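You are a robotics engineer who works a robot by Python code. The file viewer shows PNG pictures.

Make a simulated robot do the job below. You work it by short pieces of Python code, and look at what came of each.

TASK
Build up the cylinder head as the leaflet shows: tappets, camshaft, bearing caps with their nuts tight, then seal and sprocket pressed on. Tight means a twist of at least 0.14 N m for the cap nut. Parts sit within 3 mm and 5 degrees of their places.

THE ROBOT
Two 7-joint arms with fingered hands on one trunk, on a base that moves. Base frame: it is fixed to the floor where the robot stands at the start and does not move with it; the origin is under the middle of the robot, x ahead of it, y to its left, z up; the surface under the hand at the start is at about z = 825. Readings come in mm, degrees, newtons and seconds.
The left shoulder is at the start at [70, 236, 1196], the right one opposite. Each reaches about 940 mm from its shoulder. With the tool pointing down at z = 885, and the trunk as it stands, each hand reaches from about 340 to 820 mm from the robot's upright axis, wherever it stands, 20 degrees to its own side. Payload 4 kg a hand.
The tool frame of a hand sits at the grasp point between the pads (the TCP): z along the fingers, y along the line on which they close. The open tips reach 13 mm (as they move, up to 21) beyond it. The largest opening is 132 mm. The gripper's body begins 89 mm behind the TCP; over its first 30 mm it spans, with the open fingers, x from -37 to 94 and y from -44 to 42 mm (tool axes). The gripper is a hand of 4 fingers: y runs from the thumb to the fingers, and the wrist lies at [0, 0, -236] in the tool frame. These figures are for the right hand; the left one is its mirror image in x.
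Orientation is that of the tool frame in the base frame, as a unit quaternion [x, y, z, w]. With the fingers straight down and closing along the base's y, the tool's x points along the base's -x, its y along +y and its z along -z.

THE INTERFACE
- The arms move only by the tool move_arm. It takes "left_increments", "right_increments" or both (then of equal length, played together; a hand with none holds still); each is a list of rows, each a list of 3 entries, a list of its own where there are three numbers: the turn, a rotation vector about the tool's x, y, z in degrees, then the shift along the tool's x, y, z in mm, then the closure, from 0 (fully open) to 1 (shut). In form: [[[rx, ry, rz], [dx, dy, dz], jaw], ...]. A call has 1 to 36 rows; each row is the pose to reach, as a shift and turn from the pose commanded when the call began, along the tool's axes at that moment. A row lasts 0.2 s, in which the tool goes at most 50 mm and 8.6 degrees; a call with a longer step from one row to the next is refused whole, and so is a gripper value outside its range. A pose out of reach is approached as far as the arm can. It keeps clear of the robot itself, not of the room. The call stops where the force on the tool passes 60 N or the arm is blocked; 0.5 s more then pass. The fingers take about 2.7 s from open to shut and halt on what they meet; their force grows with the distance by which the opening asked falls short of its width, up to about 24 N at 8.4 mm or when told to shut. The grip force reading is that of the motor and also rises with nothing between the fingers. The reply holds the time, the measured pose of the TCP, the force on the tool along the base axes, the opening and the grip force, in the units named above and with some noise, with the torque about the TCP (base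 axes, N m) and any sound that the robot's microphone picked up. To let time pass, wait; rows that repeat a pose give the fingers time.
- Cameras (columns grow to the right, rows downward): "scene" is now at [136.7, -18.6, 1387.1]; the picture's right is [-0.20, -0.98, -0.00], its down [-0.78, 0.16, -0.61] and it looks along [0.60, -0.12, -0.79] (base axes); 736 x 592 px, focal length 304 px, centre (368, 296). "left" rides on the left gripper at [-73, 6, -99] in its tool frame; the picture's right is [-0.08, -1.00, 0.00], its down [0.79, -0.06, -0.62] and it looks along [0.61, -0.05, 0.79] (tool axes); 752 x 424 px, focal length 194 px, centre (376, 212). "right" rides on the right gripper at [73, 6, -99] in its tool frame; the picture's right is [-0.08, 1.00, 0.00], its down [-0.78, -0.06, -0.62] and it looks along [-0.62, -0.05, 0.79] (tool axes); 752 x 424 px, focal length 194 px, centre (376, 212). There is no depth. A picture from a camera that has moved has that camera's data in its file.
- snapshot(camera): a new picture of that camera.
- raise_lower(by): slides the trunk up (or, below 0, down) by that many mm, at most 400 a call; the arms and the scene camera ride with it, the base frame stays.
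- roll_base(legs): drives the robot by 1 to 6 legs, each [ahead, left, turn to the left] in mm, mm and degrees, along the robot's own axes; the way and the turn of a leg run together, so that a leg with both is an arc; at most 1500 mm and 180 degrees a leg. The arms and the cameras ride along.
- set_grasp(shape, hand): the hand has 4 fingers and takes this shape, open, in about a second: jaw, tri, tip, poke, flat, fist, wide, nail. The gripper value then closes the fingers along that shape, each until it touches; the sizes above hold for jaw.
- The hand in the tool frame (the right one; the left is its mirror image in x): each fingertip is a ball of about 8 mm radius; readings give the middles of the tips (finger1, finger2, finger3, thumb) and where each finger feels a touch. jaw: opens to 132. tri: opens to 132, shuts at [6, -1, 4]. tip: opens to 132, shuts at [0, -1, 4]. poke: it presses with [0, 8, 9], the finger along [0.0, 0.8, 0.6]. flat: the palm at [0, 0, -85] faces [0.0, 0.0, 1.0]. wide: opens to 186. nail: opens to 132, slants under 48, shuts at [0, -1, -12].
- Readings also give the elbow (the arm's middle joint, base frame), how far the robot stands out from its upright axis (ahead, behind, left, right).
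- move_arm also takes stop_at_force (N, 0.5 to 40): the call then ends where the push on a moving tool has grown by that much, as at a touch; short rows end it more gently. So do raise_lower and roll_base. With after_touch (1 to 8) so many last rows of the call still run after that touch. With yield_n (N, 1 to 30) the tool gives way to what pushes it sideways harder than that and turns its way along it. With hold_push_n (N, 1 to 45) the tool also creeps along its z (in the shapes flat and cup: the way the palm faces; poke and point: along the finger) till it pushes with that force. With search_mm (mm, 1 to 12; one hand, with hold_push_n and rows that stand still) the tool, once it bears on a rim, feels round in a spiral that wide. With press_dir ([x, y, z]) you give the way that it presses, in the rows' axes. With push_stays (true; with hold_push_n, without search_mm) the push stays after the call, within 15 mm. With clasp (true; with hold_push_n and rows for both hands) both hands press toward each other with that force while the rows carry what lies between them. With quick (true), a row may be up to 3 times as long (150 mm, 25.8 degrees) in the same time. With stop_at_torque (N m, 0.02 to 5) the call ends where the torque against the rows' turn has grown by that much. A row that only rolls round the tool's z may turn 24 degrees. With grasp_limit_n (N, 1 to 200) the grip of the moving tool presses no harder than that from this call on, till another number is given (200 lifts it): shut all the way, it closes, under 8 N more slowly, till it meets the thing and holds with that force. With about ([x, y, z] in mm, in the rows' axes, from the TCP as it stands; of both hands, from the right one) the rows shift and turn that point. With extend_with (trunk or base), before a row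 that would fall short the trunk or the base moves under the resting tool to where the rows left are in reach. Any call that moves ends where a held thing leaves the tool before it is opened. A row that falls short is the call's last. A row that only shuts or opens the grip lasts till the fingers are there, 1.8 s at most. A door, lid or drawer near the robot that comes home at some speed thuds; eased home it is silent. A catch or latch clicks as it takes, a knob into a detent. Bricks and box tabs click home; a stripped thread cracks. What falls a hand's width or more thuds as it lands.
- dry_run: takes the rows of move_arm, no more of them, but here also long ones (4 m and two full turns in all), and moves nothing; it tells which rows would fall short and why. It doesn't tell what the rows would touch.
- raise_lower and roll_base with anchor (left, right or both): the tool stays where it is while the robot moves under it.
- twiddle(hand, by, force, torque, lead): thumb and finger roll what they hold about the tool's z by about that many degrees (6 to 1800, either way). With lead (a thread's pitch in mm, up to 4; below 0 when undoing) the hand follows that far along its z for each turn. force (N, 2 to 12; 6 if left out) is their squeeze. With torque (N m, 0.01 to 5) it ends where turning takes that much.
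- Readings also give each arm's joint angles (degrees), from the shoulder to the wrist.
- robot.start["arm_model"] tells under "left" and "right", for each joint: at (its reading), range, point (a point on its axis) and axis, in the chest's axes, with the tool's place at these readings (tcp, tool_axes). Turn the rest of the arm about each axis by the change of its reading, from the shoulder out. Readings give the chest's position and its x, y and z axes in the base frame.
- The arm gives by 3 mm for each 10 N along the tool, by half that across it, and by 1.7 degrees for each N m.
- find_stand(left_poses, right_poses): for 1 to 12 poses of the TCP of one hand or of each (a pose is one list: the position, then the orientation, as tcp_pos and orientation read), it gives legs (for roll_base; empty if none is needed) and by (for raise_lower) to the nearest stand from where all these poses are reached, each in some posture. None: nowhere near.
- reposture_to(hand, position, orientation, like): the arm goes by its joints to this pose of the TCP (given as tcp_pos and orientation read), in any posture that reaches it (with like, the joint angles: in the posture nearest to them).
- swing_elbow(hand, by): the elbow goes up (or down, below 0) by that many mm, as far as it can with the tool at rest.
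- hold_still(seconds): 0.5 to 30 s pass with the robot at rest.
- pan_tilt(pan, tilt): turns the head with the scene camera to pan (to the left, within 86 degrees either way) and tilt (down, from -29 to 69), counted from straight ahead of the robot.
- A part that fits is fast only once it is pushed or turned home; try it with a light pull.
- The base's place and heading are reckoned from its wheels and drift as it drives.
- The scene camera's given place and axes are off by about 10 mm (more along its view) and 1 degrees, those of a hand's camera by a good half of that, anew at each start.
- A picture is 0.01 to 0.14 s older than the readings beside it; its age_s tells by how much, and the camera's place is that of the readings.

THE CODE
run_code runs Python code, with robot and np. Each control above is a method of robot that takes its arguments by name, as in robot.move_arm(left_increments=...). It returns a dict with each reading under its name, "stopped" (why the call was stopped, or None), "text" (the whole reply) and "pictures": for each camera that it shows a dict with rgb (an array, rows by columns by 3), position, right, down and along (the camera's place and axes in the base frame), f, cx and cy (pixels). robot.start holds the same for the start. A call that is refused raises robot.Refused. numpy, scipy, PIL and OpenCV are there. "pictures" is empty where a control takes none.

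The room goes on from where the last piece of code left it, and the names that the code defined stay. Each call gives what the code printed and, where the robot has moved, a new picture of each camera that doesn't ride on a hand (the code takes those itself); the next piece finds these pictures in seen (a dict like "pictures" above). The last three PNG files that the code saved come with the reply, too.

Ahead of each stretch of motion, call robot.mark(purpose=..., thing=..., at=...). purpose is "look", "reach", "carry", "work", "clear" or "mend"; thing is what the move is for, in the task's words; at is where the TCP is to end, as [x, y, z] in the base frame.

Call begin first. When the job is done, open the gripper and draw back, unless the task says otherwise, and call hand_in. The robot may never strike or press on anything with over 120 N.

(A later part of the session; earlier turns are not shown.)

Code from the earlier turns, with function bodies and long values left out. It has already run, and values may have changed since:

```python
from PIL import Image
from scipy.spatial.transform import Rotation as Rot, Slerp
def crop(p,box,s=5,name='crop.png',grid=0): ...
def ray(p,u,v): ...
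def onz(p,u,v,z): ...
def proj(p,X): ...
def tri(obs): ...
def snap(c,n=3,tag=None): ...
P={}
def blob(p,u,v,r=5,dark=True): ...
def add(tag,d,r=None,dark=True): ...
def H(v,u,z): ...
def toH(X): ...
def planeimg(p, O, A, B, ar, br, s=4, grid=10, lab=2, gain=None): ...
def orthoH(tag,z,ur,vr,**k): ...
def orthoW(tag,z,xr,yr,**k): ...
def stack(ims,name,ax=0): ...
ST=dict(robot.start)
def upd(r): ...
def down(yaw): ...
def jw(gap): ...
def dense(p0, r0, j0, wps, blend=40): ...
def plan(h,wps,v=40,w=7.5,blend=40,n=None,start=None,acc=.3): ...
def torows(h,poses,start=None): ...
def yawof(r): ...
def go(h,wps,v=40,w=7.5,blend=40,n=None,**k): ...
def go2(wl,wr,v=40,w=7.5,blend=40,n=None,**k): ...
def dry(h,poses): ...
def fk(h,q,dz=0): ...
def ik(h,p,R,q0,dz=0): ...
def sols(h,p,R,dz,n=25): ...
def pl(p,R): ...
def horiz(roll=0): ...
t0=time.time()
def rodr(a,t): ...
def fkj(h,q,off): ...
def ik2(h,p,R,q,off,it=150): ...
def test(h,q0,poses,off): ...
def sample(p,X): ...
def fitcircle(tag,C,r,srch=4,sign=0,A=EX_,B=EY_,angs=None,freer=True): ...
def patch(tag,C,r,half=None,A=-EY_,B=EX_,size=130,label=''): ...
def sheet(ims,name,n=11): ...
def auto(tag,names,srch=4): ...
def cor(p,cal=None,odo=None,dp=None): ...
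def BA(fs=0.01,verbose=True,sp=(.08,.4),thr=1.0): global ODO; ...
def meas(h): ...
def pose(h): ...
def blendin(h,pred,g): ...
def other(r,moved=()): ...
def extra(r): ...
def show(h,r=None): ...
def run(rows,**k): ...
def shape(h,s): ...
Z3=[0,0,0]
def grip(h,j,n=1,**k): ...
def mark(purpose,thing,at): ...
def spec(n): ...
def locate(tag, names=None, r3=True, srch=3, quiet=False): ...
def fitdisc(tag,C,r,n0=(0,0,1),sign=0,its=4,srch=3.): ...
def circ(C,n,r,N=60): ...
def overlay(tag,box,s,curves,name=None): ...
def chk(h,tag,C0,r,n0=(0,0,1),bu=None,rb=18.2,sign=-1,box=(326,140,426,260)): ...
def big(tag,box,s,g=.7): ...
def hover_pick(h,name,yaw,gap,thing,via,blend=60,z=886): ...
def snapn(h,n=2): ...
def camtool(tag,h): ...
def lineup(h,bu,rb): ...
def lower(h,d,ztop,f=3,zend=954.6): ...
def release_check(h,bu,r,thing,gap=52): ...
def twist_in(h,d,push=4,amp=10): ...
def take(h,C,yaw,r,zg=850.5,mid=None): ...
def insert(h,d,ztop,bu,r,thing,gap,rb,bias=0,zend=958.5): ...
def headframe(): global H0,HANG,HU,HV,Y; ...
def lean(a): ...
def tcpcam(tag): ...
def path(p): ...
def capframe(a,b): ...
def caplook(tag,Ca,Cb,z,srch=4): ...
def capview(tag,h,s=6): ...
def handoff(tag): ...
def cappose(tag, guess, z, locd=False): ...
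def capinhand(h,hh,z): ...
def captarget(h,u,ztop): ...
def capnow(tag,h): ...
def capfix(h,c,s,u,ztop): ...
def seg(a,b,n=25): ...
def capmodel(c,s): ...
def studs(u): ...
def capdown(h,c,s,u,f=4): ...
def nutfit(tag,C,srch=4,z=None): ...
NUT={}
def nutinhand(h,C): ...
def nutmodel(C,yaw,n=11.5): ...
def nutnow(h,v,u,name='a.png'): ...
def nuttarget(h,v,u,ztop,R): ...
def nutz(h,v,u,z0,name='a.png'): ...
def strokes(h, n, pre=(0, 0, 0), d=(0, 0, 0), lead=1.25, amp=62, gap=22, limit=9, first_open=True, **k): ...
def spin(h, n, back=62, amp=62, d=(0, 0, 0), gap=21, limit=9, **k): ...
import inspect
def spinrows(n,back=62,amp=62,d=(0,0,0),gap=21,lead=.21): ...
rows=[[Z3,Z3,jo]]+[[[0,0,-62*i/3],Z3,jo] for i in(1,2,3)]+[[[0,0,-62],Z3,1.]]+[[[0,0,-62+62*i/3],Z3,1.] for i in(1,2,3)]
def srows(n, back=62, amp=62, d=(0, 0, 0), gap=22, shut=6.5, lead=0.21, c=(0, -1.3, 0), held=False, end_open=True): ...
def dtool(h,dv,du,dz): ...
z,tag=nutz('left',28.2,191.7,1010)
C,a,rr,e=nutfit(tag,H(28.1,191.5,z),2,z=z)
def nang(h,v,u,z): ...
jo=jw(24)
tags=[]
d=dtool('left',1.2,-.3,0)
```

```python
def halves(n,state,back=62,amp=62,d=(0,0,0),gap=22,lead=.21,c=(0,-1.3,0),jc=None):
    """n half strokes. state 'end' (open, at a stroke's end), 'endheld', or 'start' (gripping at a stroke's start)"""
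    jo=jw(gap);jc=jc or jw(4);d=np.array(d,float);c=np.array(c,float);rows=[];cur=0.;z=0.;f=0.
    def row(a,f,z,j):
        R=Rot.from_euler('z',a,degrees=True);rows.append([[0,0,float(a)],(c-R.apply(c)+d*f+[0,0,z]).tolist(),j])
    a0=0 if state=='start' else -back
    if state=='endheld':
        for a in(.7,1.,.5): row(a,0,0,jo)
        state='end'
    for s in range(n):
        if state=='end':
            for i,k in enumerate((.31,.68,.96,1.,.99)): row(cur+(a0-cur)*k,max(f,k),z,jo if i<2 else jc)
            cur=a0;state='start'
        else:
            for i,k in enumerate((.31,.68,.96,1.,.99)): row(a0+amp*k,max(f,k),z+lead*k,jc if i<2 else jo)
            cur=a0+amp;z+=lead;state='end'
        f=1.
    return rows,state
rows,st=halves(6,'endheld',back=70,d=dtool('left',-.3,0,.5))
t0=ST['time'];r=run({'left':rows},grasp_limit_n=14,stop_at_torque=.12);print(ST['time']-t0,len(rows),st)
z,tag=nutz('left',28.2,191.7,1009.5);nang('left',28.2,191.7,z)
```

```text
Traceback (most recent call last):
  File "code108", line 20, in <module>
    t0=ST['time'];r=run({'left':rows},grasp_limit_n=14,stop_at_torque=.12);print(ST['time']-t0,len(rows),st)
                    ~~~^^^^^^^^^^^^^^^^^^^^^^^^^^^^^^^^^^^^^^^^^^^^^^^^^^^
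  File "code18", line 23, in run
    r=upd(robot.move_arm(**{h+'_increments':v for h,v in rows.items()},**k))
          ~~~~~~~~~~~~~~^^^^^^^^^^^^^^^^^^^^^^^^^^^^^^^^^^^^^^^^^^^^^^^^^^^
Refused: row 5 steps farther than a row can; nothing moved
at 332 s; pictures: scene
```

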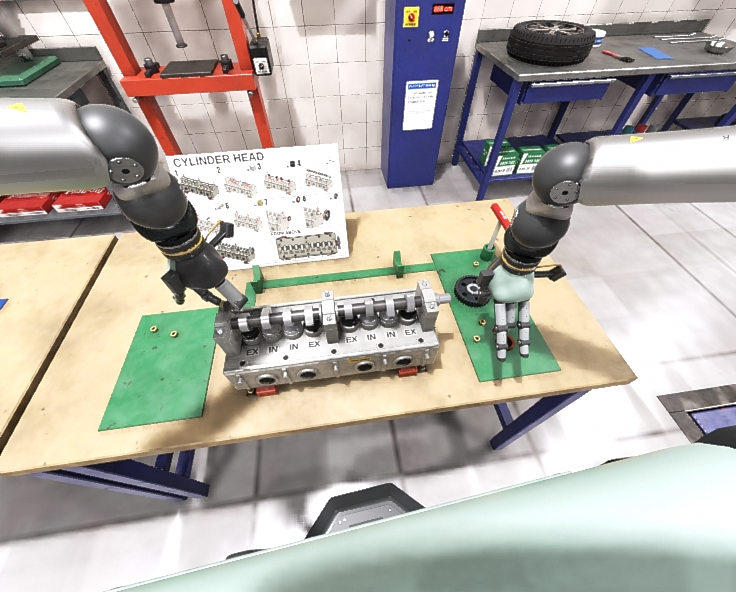

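```python
KS=(.32,.655,.97,1.,1.)
def halves(n,state,back=62,amp=62,d=(0,0,0),gap=22,lead=.21,c=(0,-1.3,0),jc=None):
    jo=jw(gap);jc=jc or jw(4);d=np.array(d,float);c=np.array(c,float);rows=[];cur=0.;z=0.;f=0.
    def row(a,f,z,j):
        R=Rot.from_euler('z',a,degrees=True);rows.append([[0,0,float(a)],(c-R.apply(c)+d*f+[0,0,z]).tolist(),j])
    a0=0 if state=='start' else -back
    if state=='endheld':
        for a in(1.2,1.2,0): row(a,0,0,jo)
        state='end'
    for s in range(n):
        if state=='end':
            for i,k in enumerate(KS): row(cur+(a0-cur)*k,max(f,k),z,jo if i<2 else jc)
            cur=a0;state='start'
        else:
            for i,k in enumerate(KS): row(a0+amp*k,max(f,k),z+lead*k,jc if i<2 else jo)
            cur=a0+amp;z+=lead;state='end'
        f=1.
    return rows,state
rows,st=halves(6,'endheld',back=70,d=dtool('left',-.3,0,.5))
t0=ST['time'];r=run({'left':rows},grasp_limit_n=14,stop_at_torque=.12);print(ST['time']-t0,len(rows),st)
z,tag=nutz('left',28.2,191.7,1009.5);nang('left',28.2,191.7,z)
```

```text
[left] t=339.1 pos [539.9  85.4 993.6] (meas [0. 0. 0.]) H [ 27.4 192.4 993.6] yaw -27.5 z [0.006, -0.01, -1.0] F [0.2, -0.8, 1.2] T [0.04, 0.01, -0.01] gap 19.3 grip 0.0 q [120, 34, -124, 107, -67, 19, -138]
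7.100000000000023 33 end
nut top [  28.1  191.5 1009.6] 4.2 0.11 tcp [ 26.7 192.6 995.8]
   nut angle 12.0 tips [-0.1, 16.3, -11.7] [0.1, -21.0, -13.4]
at 339 s; pictures: scene, a.png
```

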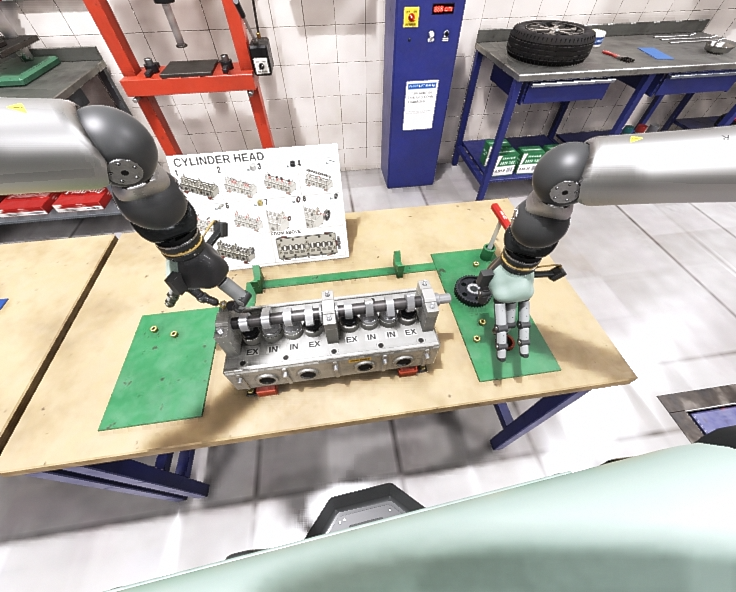

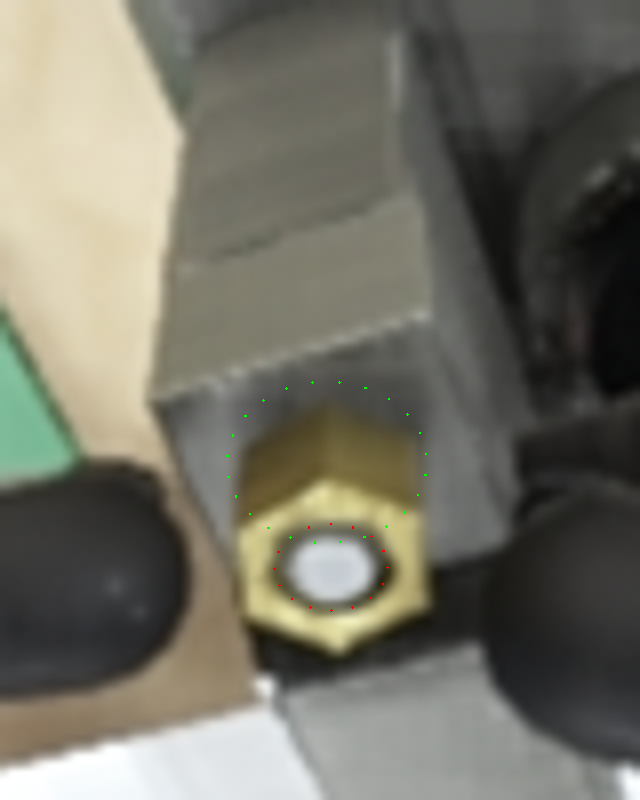

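```python
rows,st=halves(7,'end',d=dtool('left',.8,-.3,0),lead=.05)
t0=ST['time'];r=run({'left':rows},grasp_limit_n=14,stop_at_torque=.12);print(ST['time']-t0,len(rows),st)
z,tag=nutz('left',28.2,191.7,1009.);nang('left',28.2,191.7,z)
```

```text
[left] t=346.6 pos [540.4  85.4 995.3] (meas [0. 0. 0.]) H [ 27.9 192.4 995.3] yaw 34.8 z [0.012, -0.011, -1.0] F [1.1, -0.6, 1.4] T [-0.01, 0.04, 0.01] gap 11.0 grip 6.1 q [116, 36, -117, 107, -73, 16, -77]
   > left_touch: [-, [-0.9, 5.8, -8.9], -, [0.7, -7.6, -11.3]]
7.5 35 start
nut top [  28.2  191.7 1009.1] 4.11 0.15 tcp [ 28.  191.6 995.5]
   nut angle 46.0 tips [-0.2, 11.2, -12.8] [-0.4, -14.9, -13.0]
at 347 s; pictures: scene, a.png
```

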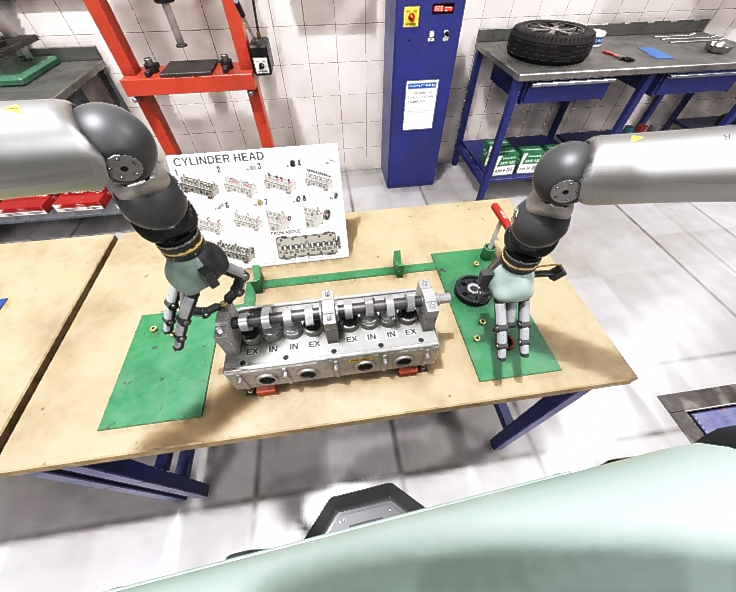

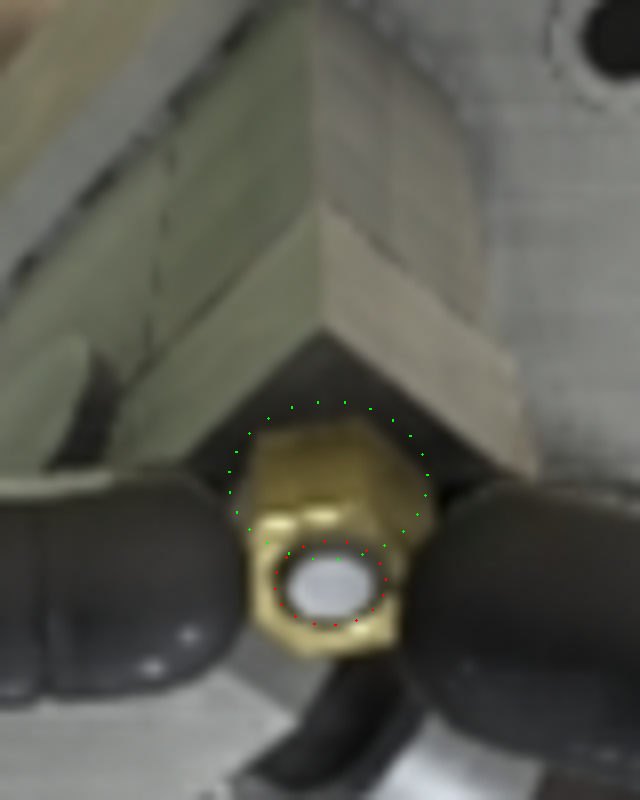

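```python
rows,st=halves(6,'start',lead=.1,jc=1.)
t0=ST['time'];r=run({'left':rows},grasp_limit_n=16,stop_at_torque=.1);print(ST['time']-t0,len(rows),st)
z,tag=nutz('left',28.2,191.7,1008.5);nang('left',28.2,191.7,z)
```

```text
[left] t=353.1 pos [539.9  85.9 995.1] (meas [0. 0. 0.]) H [ 27.4 192.9 995.1] yaw 34.5 z [0.014, -0.004, -1.0] F [-0.7, 0.7, 0.4] T [0.01, 0.01, 0.04] gap 9.5 grip 7.0 q [116, 36, -116, 107, -73, 16, -77]
   > left_touch: [-, [-2.1, 4.5, -7.0], -, [0.6, -8.1, -9.0]]
6.5 30 start
nut top [  28.2  191.7 1008.6] 4.17 0.19 tcp [ 27.4 192.7 994.9]
   nut angle 43.0 tips [0.9, 11.0, -11.4] [-0.4, -14.9, -13.0]
at 353 s; pictures: scene, a.png
```

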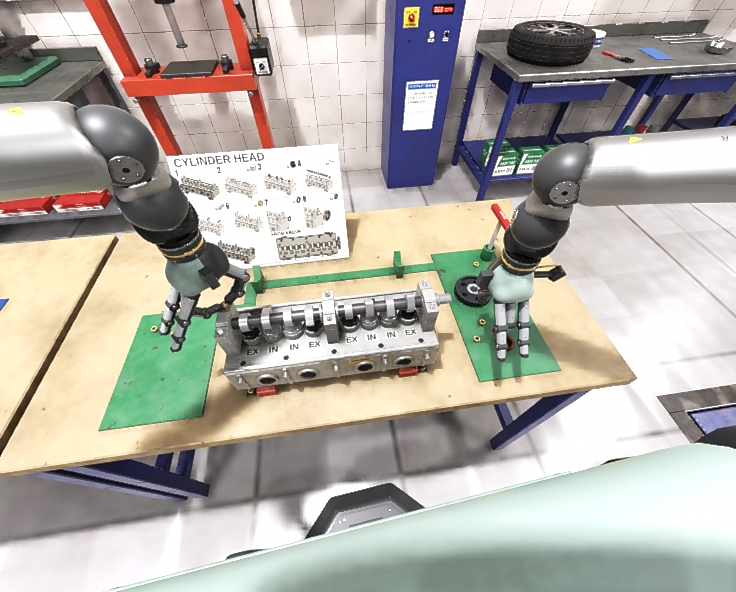

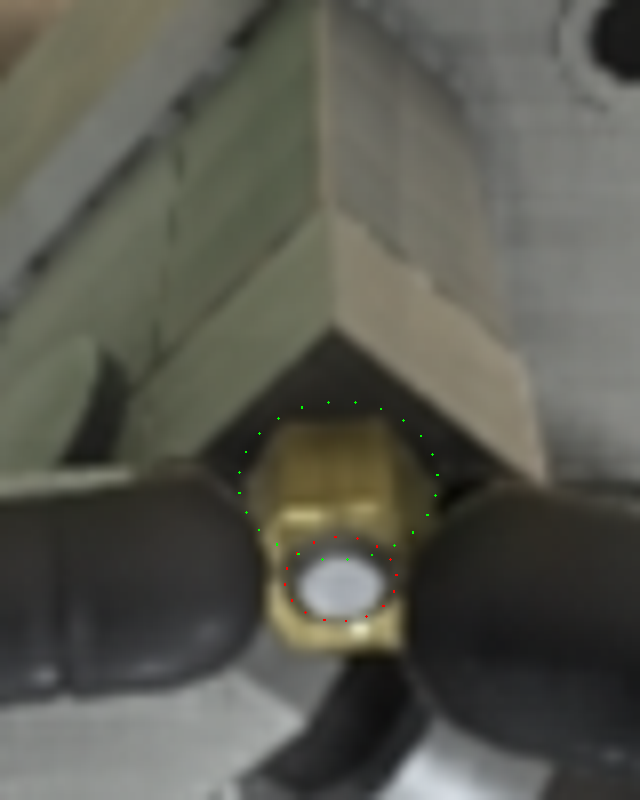

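```python
rows,st=halves(6,'start',lead=.1,jc=1.)
t0=ST['time'];r=run({'left':rows},grasp_limit_n=16,stop_at_torque=.1);print(ST['time']-t0,len(rows),st)
z,tag=nutz('left',28.2,191.7,1008.);nang('left',28.2,191.7,z)
```

```text
[left] t=359.6 pos [539.2  84.8 994.4] (meas [0. 0. 0.]) H [ 26.8 191.8 994.4] yaw 34.6 z [0.009, -0.01, -1.0] F [-1.2, 0.4, 0.0] T [0.0, 0.0, -0.01] gap 11.0 grip 8.6 q [115, 36, -116, 107, -73, 16, -77]
   > left_touch: [-, [0.4, 5.8, -8.0], -, [0.0, -8.3, -9.8]]
6.5 30 start
nut top [  28.1  191.8 1008.4] 4.24 0.2 tcp [ 27.  192.1 995.5]
   nut angle 8.0 tips [-0.2, 11.1, -11.9] [0.5, -15.8, -13.0]
at 360 s; pictures: scene, a.png
```

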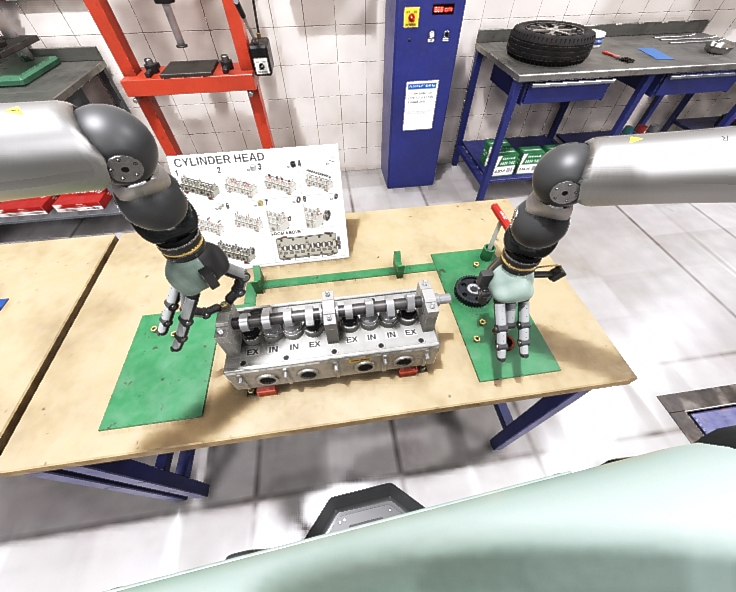

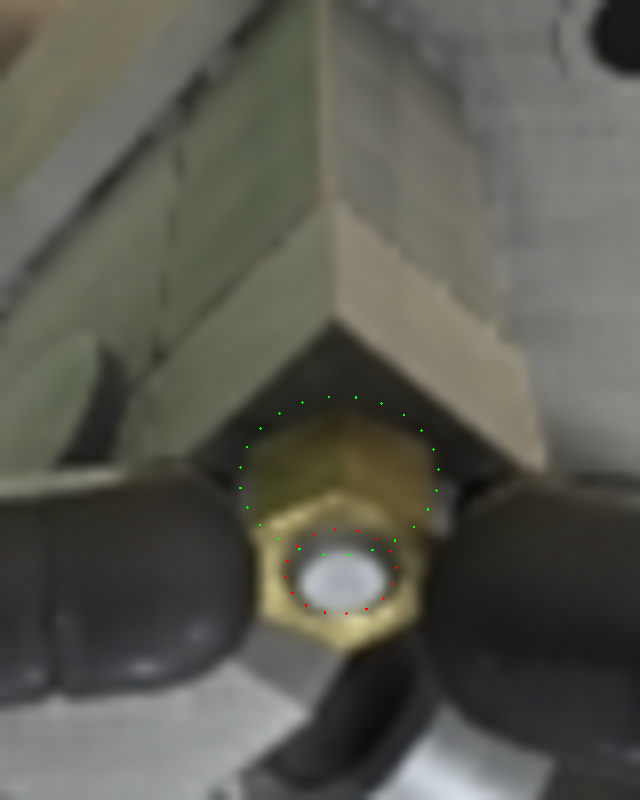

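```python
rows,st=halves(6,'start',lead=.0,jc=1.,d=dtool('left',.8,0,0))
t0=ST['time'];r=run({'left':rows},grasp_limit_n=16,stop_at_torque=.1);print(ST['time']-t0,len(rows),st)
z,tag=nutz('left',28.2,191.7,1008.);nang('left',28.2,191.7,z)
```

```text
[left] t=366.1 pos [540.3  85.4 993.5] (meas [0. 0. 0.]) H [ 27.8 192.4 993.5] yaw 34.7 z [0.01, -0.005, -1.0] F [1.3, 1.5, 0.6] T [-0.01, 0.02, -0.03] gap 11.5 grip 6.8 q [116, 36, -117, 106, -73, 16, -77]
   > left_touch: [-, [1.2, 6.2, -7.2], -, [-0.4, -9.2, -8.1]]
6.5 30 start
nut top [  28.1  191.8 1008.6] 4.42 0.17 tcp [ 28.  192.8 994.4]
   nut angle 11.0 tips [-0.7, 11.5, -12.3] [-0.1, -15.0, -13.4]
at 366 s; pictures: scene, a.png
```

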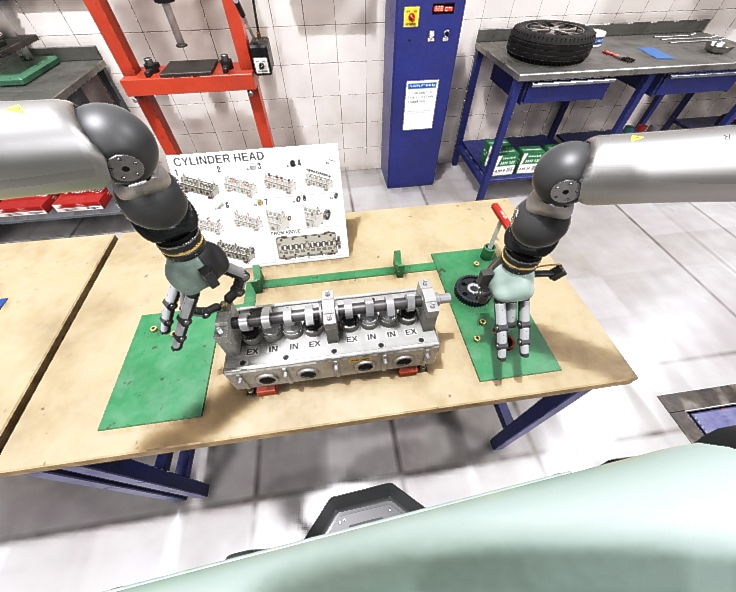

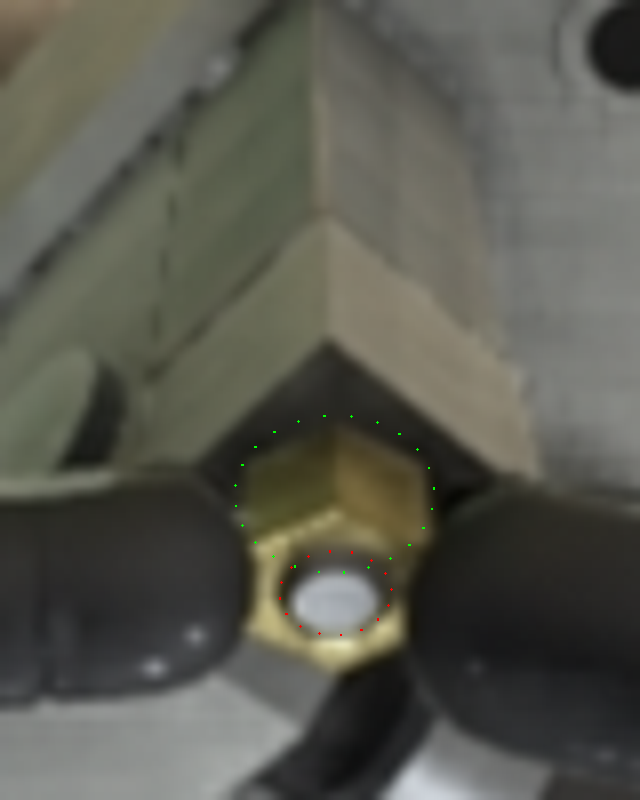

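```python
def turnrows(a,n,c=(0,-1.3,0),j=1.,hold=0):
    c=np.array(c,float);rows=[]
    for i in list(range(1,n+1))+[n]*hold:
        R=Rot.from_euler('z',a*i/n,degrees=True);rows.append([[0,0,a*i/n],(c-R.apply(c)).tolist(),j])
    return rows
t0=ST['time'];r=run({'left':[[Z3,Z3,1.]]+turnrows(60,10)},grasp_limit_n=22,stop_at_torque=.16);print(ST['time']-t0)
z,tag=nutz('left',28.2,191.7,1008.);nang('left',28.2,191.7,z)
```

```text
[left] t=368.6 pos [543.   84.9 995.3] (meas [0. 0. 0.]) H [ 30.6 192.1 995.3] yaw -8.4 z [0.007, -0.017, -1.0] F [-0.7, -0.7, 0.8] T [0.02, 0.02, 0.05] gap 7.7 grip 21.9 q [119, 35, -121, 107, -69, 18, -120]
   > left_touch: [-, [-1.6, 5.3, -6.3], -, [1.8, -8.1, -6.9]]
   > stopped in row 9 (left hand): the torque grew by the amount asked; the commanded pose is now the measured one
   STOPPED stopped in row 9 (left hand): the torque grew by the amount asked; the commanded pose is now the measured one
2.5
nut top [  28.2  191.6 1008.8] 4.32 0.21 tcp [ 29.2 191.9 996.2]
   nut angle 1.0 tips [-0.7, 11.2, -11.4] [0.1, -13.6, -12.7]
at 369 s; pictures: scene, a.png
```

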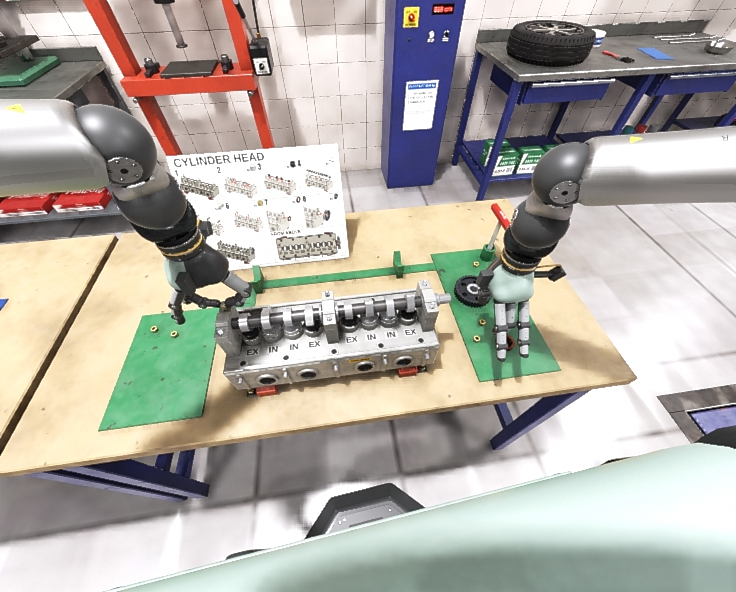

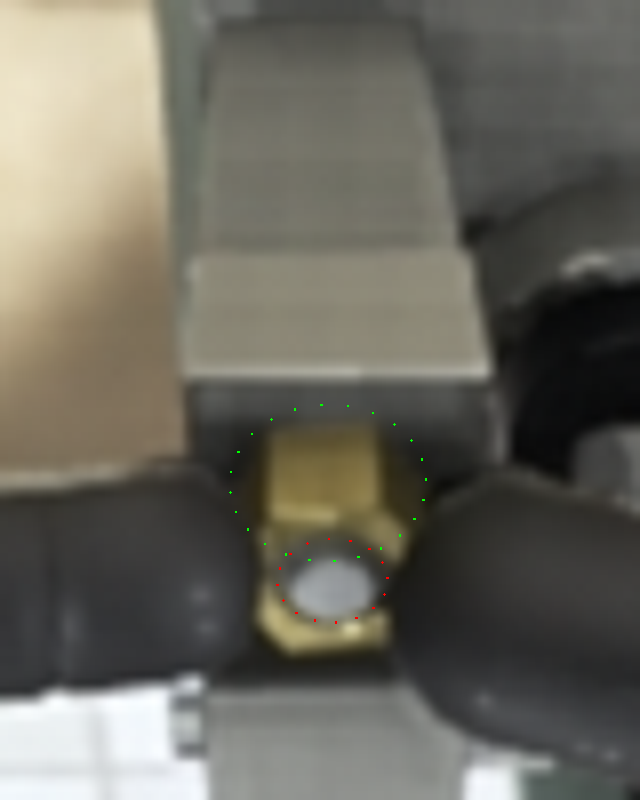

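```python
t0=ST['time'];r=run({'left':turnrows(22,6)},grasp_limit_n=200,stop_at_torque=.15);print(ST['time']-t0)
tag=nang('left',28.2,191.7,1008.)
Image.fromarray(P[tag]['rgb']).crop((336,150,416,250)).resize((640,800),Image.BICUBIC).save('a.png')
```

```text
[left] t=371.0 pos [543.   84.8 996. ] (meas [0. 0. 0.]) H [ 30.6 192.  996. ] yaw -30.5 z [0.01, -0.015, -1.0] F [3.1, -2.0, 2.3] T [-0.03, 0.02, 0.1] gap 7.3 grip 23.6 q [120, 34, -123, 107, -68, 19, -141]
   > left_touch: [-, [1.2, 6.7, -4.4], -, [1.7, -9.3, -5.2]]
2.3999999999999773
   nut angle 58.0 tips [-0.7, 11.2, -11.4] [-0.1, -15.4, -12.1]
at 371 s; pictures: scene, a.png
```

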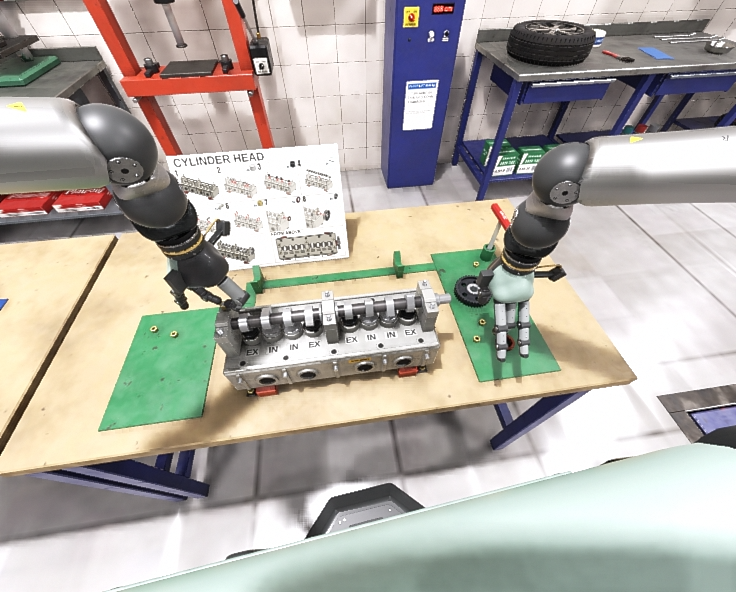

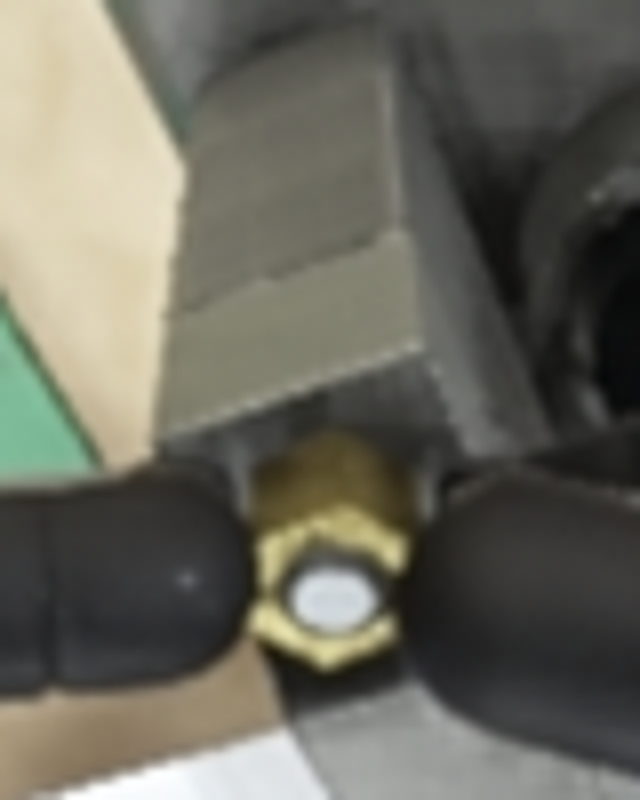

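```python
p,R=pose('left')
mark('clear','cap nut',p+[0,0,40])
r=run({'left':[[[0,0,-1.2],Z3,jw(21)]]*2},grasp_limit_n=5)
C=NUT['nL2'][0];print(NUT)
T=np.array([C[0],C[1],905.])
mark('reach','cap nut',T)
p,R=pose('left')
r=go('left',[(p+[0,0,38],down(-22),None),(np.array([590,215,1030.]),down(-8),jw(60)),(T,down(-1),jw(110))],blend=25)
shape('left','tip')
print(ST['left_fingertips'])
tl=snapn('left',3);tr=snapn('right',3)
for t,n in((tl,'nL2'),(tr,'nR1')):
    C,a,rr,e=nutfit(t,NUT[n][0],4);print(n,C,a,rr,e,'tcpcam',tcpcam(t))
stack([Image.fromarray(P[t]['rgb']) for t in(tl,tr)],'a.png')
```

```text
[left] t=372.7 pos [542.2  85.4 995.2] (meas [-0.8  0.7 -0.8]) H [ 29.8 192.6 995.2] yaw -29.4 z [0.01, -0.014, -1.0] F [0.1, -0.1, 0.2] T [-0.01, -0.01, -0.03] gap 12.7 grip 0.0 q [120, 34, -123, 107, -68, 19, -140]
   > left_touch: [-, -, -, [0.0, -8.7, -9.9]]
{'nL1': (array([642.8, 317.3, 838.3]), 1.0), 'nL2': (array([617.7, 267.1, 838.3]), 29.0), 'nL3': (array([570.4, 243.6, 838.3]), 2.0), 'nR1': (array([ 460.3, -430.8,  838.3]), 7.0), 'nR2': (array([ 500.5, -462.8,  838.3]), 24.0), 'nR3': (array([ 683.7, -531.3,  838.3]), 27.0)}
[left] t=375.9 pos [618.3 266.9 903.8] (meas [ 0.6 -0.2 -1.2]) H [ 94.5 378.4 903.8] yaw -1.1 z [-0.001, 0.0, -1.0] F [0.7, 0.0, -0.1] T [0.03, -0.02, -0.02] gap 92.3 grip 0.2 q [106, 42, -128, 78, -67, 17, -146]
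[[-22.9, 101.1, -12.5], [-0.7, 73.1, 4.3], [23.4, 102.9, -12.7], [-0.1, -75.2, 3.4]]
nL2 [619.3 267.3 838.3] 32.0 4.000900448491505 0.1156628730368095 tcpcam [619.7 266.2 904.8]
nR1 [ 460.3 -430.8  838.3] 7.0 4.209901992629376 0.18648591717192486 tcpcam [ 460.5 -430.5  932.6]
at 377 s; pictures: scene, a.png
```

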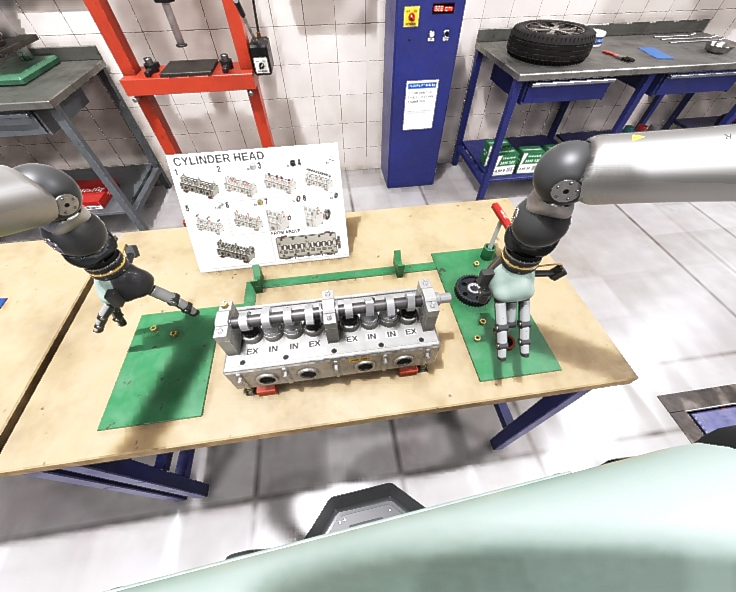

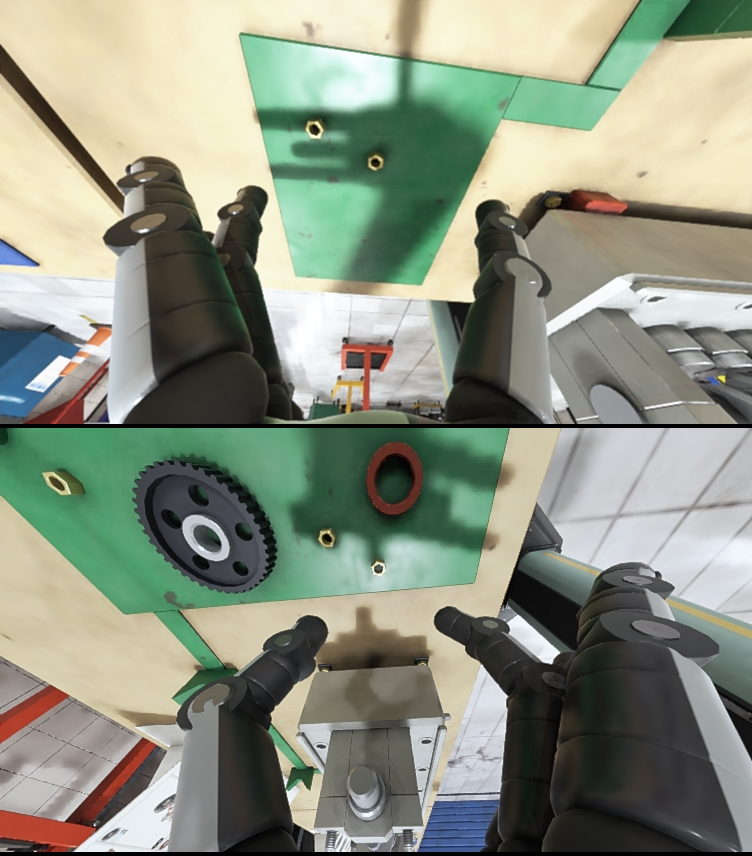

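```python
TRseal=tr
CL=np.array([619.0,267.3,838.3]);CR=NUT['nR1'][0]
offL=tcpcam(tl)-pose('left')[0];offR=tcpcam(tr)-pose('right')[0];print(offL,offR)
RL,RR=down(1),down(97);c0=np.array([0,-1.,0])
TL=CL-RL.apply(c0)-offL*.7;TL[2]=851;TR=CR-RR.apply(c0)-offR*.7;TR[2]=852.5
mark('reach','cap nuts',TL)
r=go2([(TL+[0,0,14],RL,jw(30)),(TL,RL,jw(26))],[(TR+[0,0,14],RR,jw(28)),(TR,RR,jw(26))],v=20,blend=10)
print(ST['left_fingertips'],ST['right_fingertips'])
ims=[]
for h,C in(('left',CL),('right',CR)):
    t=snapn(h,3);C1,a,rr,e=nutfit(t,C,4);R=pose(h)[1]
    print(h,C1,a,rr,e,'tcpcam',tcpcam(t),'nut in tool',R.inv().apply(C1-tcpcam(t)))
    ims.append(overlay(t,(316,140,436,250),6,nutmodel(C1,a+30,10)))
stack(ims,'a.png')
```

```text
[ 1.1 -0.6  1.3] [ 0.9  0.8 -0.9]
[left] t=380.3 pos [617.9 269.3 851.8] (meas [-0.2  0.5  0.8]) H [ 94.  380.7 851.8] yaw 0.9 z [0.001, -0.001, -1.0] F [0.9, -0.4, 1.2] T [0.0, -0.03, 0.03] gap 26.0 grip 0.1 q [100, 42, -128, 76, -61, 15, -144]
[right] t=380.3 pos [ 458.7 -431.8  852.9] (meas [ 0.  -0.4  0.4]) H [ -21.6 -328.9  852.9] yaw -263.1 z [-0.001, -0.001, -1.0] F [0.2, -0.3, 0.5] T [-0.02, 0.01, 0.0] gap 27.0 grip 0.1 q [103, 59, -124, 116, -66, -4, -43]
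[[-22.6, 98.5, -8.7], [0.7, 20.1, 4.4], [23.3, 99.0, -8.9], [-0.1, -23.5, 2.7]] [[23.8, 101.8, -12.7], [0.0, 20.6, 4.8], [-22.6, 102.6, -13.2], [0.2, -22.7, 3.7]]
left [619.2 268.3 838.3] 30.0 4.134716610714711 0.09608346022616417 tcpcam [617.8 270.  852.2] nut in tool [-1.4 -1.7 13.9]
right [ 459.9 -430.7  838.3] 8.0 4.31581368026019 0.14463508329021477 tcpcam [ 459.8 -431.9  852.4] nut in tool [-1.2 -0.3 14.1]
at 380 s; pictures: scene, a.png
```

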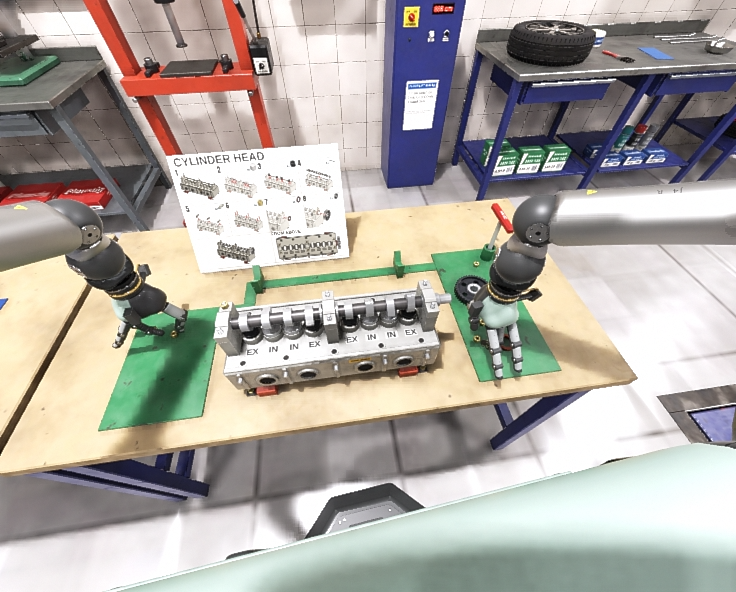

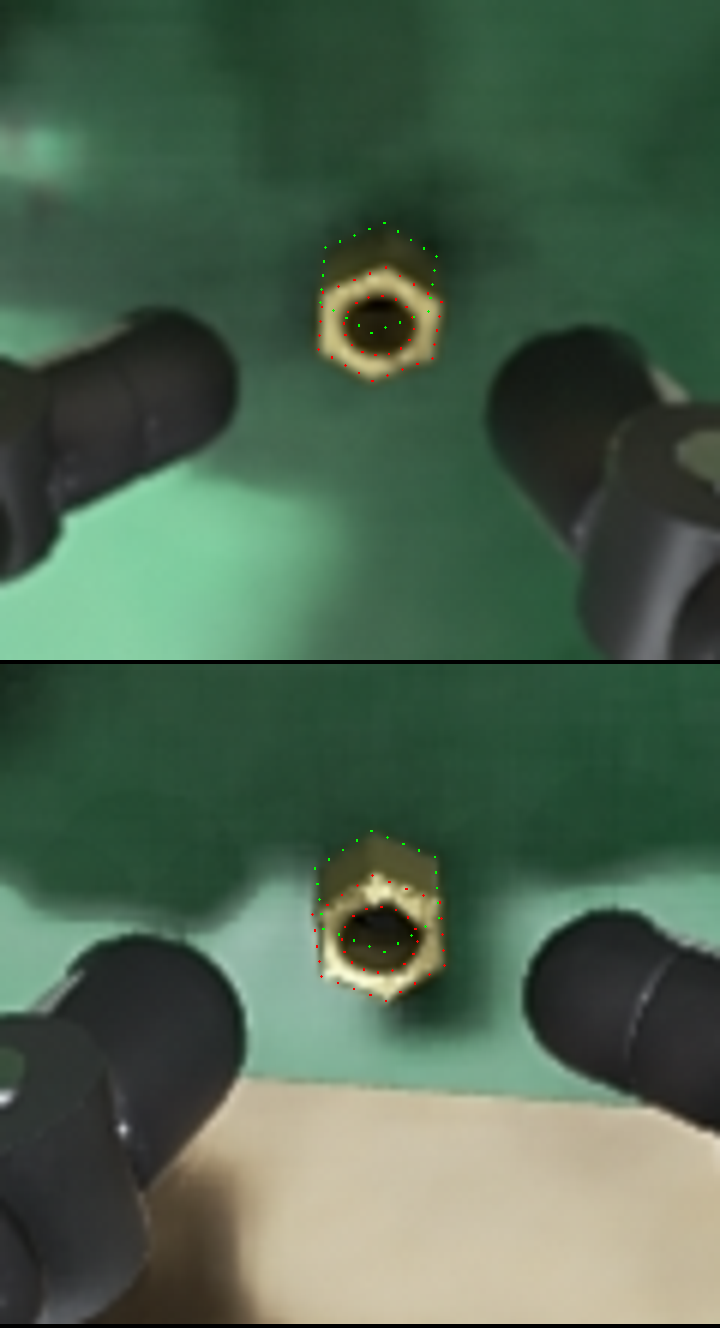

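```python
dl=np.array([-1.4,-.5,11.5]);dr=np.array([-1.2,.5,11.7]);j=jw(26)
r=run({'left':[[Z3,(dl*f).tolist(),j] for f in(.4,.8,1)],'right':[[Z3,(dr*f).tolist(),j] for f in(.4,.8,1)]},stop_at_force=2.5)
r=run({'left':[[Z3,Z3,j]]*3+[[Z3,Z3,1.]],'right':[[Z3,Z3,j]]*3+[[Z3,Z3,1.]]},hold_push_n=2,grasp_limit_n=5)
print(ST['left_fingertips'],ST['right_fingertips'])
ims=[]
for h,C in(('left',CL),('right',CR)):
    t=snapn(h,3);C1,a,rr,e=nutfit(t,C,4);R=pose(h)[1]
    print(h,C1,a,rr,e,'tcpcam',tcpcam(t),'nut in tool',R.inv().apply(C1-tcpcam(t)))
    ims.append(overlay(t,(316,140,436,250),6,nutmodel(C1,a+30,10)))
stack(ims,'a.png')
```

```text
[left] t=381.4 pos [619.  269.6 840.1] (meas [-0.3  0.9 -0.1]) H [ 95.  381.2 840.1] yaw 0.9 z [0.002, -0.001, -1.0] F [-1.2, -0.1, -0.3] T [-0.01, -0.04, -0.02] gap 26.3 grip 0.1 q [99, 41, -128, 74, -60, 14, -144]
[right] t=381.4 pos [ 457.6 -430.1  841. ] (meas [-0.4  0.6 -0.1]) H [ -22.8 -327.2  841. ] yaw -263.1 z [-0.003, -0.002, -1.0] F [-0.5, -0.4, -0.2] T [-0.01, -0.01, 0.03] gap 27.1 grip 0.1 q [101, 59, -125, 115, -65, -5, -43]
[left] t=383.4 pos [619.  270.3 838.8] (meas [0. 0. 0.]) H [ 95.  381.8 838.8] yaw 0.8 z [0.002, -0.004, -1.0] F [0.3, -0.8, 1.6] T [0.0, -0.01, 0.0] gap 12.0 grip 2.5 q [98, 41, -128, 74, -60, 14, -144]
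[right] t=383.4 pos [ 458.1 -430.3  839.5] (meas [0. 0. 0.]) H [ -22.3 -327.4  839.5] yaw -263.1 z [-0.005, -0.003, -1.0] F [0.8, 0.1, 0.0] T [0.0, -0.03, 0.02] gap 9.2 grip 0.2 q [101, 58, -125, 115, -65, -5, -44]
   > left_mean force: [-0.04, 0.41, 1.16]
   > left_touch: [-, [1.8, 7.8, 5.5], -, [1.0, -8.3, 7.5]]
   > right_mean force: [0.11, -0.17, 0.93]
[[-22.5, 92.8, -4.4], [0.2, 12.6, 4.8], [23.1, 94.4, -4.7], [0.2, -15.5, 3.0]] [[22.6, 96.6, -8.3], [0.9, 6.1, 3.0], [-22.7, 95.6, -7.1], [-0.1, -11.4, 2.0]]
left [620.5 268.8 838.3] 31.0 4.190419492381559 0.10564424797796898 tcpcam [621.1 268.2 839.7] nut in tool [0.6 0.7 1.4]
right [ 456.3 -434.5  838.3] 2.0 4.075934264888786 0.2664133067537731 tcpcam [ 459.4 -430.3  837.5] nut in tool [ 3.8  3.6 -0.8]
at 383 s; pictures: scene, a.png
```

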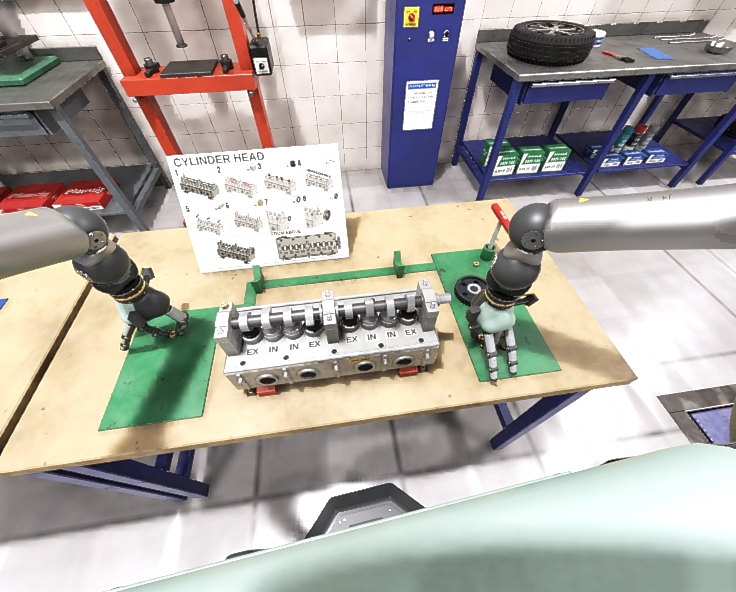

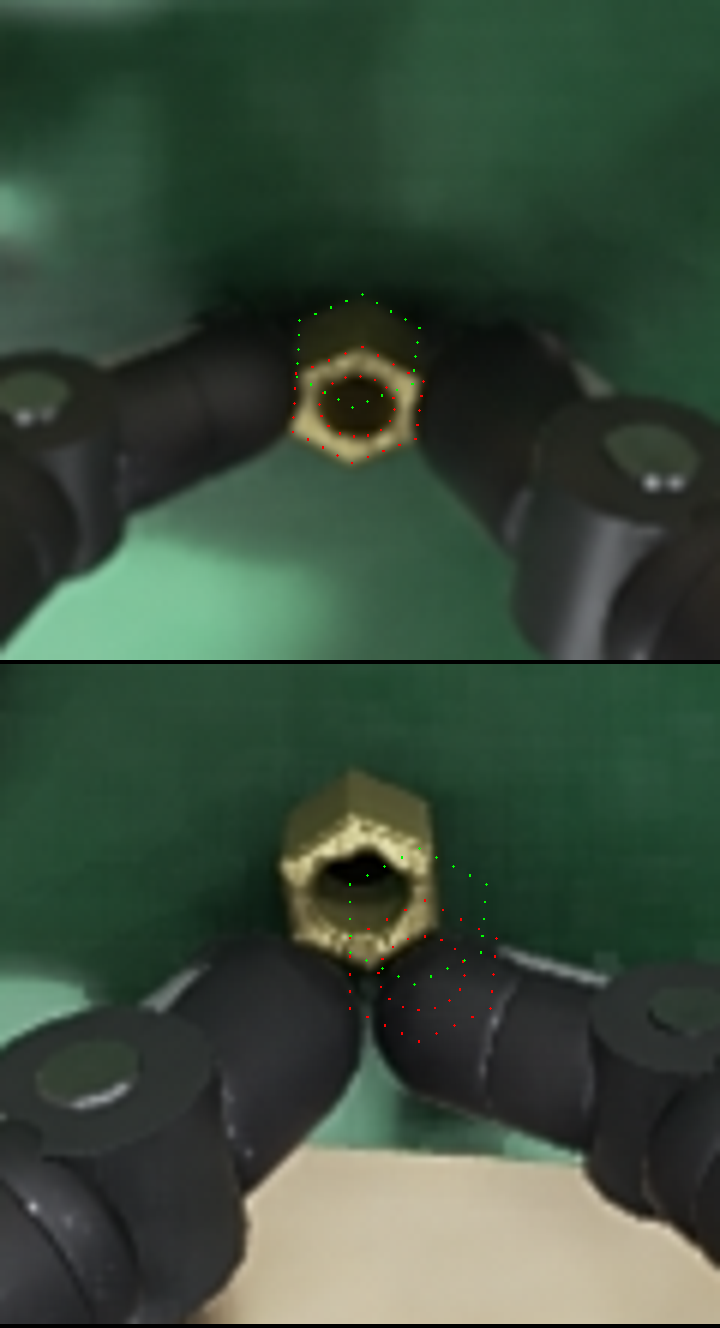

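```python
ims=[]
for h in('left','right'):
    t=snapn(h,4);c=cor(P[t]);R=pose(h)[1];T=tcpcam(t)
    tips=[T+R.apply(ST[h+'_fingertips'][i]) for i in(1,3)]
    cur=[circ(X,(X-c['position'])/np.linalg.norm(X-c['position']),r_,24) for X,r_ in zip(tips,(7.5,9))]
    if h=='right':
        X=onz(c,np.array([316+360/6,140+(890-664)/6]),838.3);print(X)
        C1,a,rr,e=nutfit(t,X,4);print(C1,a,rr,e,R.inv().apply(C1-T));cur+=nutmodel(C1,a+30,10)
    ims.append(overlay(t,(316,140,436,250),6,cur))
stack(ims,'a.png');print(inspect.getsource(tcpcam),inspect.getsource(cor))
```

```text
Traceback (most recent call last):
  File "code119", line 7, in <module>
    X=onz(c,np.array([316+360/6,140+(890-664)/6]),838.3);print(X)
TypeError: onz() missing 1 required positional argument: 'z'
at 383 s; pictures: none, as the robot has not moved
```

```python
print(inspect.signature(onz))
ims=[]
for h in('left','right'):
    t=snapn(h,4);c=cor(P[t]);R=pose(h)[1];T=tcpcam(t)
    tips=[T+R.apply(ST[h+'_fingertips'][i]) for i in(1,3)]
    cur=[circ(X,(X-c['position'])/np.linalg.norm(X-c['position']),r_,24) for X,r_ in zip(tips,(7.5,9))]
    if h=='right':
        X=onz(c,316+360/6,140+(890-664)/6,838.3);print(X)
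        C1,a,rr,e=nutfit(t,X,4);print(C1,a,rr,e,R.inv().apply(C1-T));cur+=nutmodel(C1,a+30,10)
    ims.append(overlay(t,(316,140,436,250),6,cur))
stack(ims,'a.png');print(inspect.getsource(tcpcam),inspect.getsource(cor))
```

```text
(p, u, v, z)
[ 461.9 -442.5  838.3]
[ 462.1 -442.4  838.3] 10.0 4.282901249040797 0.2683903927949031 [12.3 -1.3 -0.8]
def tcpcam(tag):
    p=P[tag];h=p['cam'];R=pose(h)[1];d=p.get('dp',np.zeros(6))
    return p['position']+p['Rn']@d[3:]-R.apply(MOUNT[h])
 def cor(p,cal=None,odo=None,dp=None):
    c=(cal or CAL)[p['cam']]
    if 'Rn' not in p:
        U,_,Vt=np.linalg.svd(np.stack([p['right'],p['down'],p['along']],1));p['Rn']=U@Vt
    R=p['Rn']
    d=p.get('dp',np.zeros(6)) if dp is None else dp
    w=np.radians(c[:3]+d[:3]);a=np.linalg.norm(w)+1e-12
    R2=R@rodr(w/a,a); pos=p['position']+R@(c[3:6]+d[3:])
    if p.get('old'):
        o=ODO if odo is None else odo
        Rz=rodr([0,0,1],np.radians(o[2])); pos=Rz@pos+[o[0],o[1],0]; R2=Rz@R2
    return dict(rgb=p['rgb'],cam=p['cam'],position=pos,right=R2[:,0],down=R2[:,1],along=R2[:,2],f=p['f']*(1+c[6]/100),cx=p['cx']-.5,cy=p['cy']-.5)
at 383 s; pictures: a.png
```

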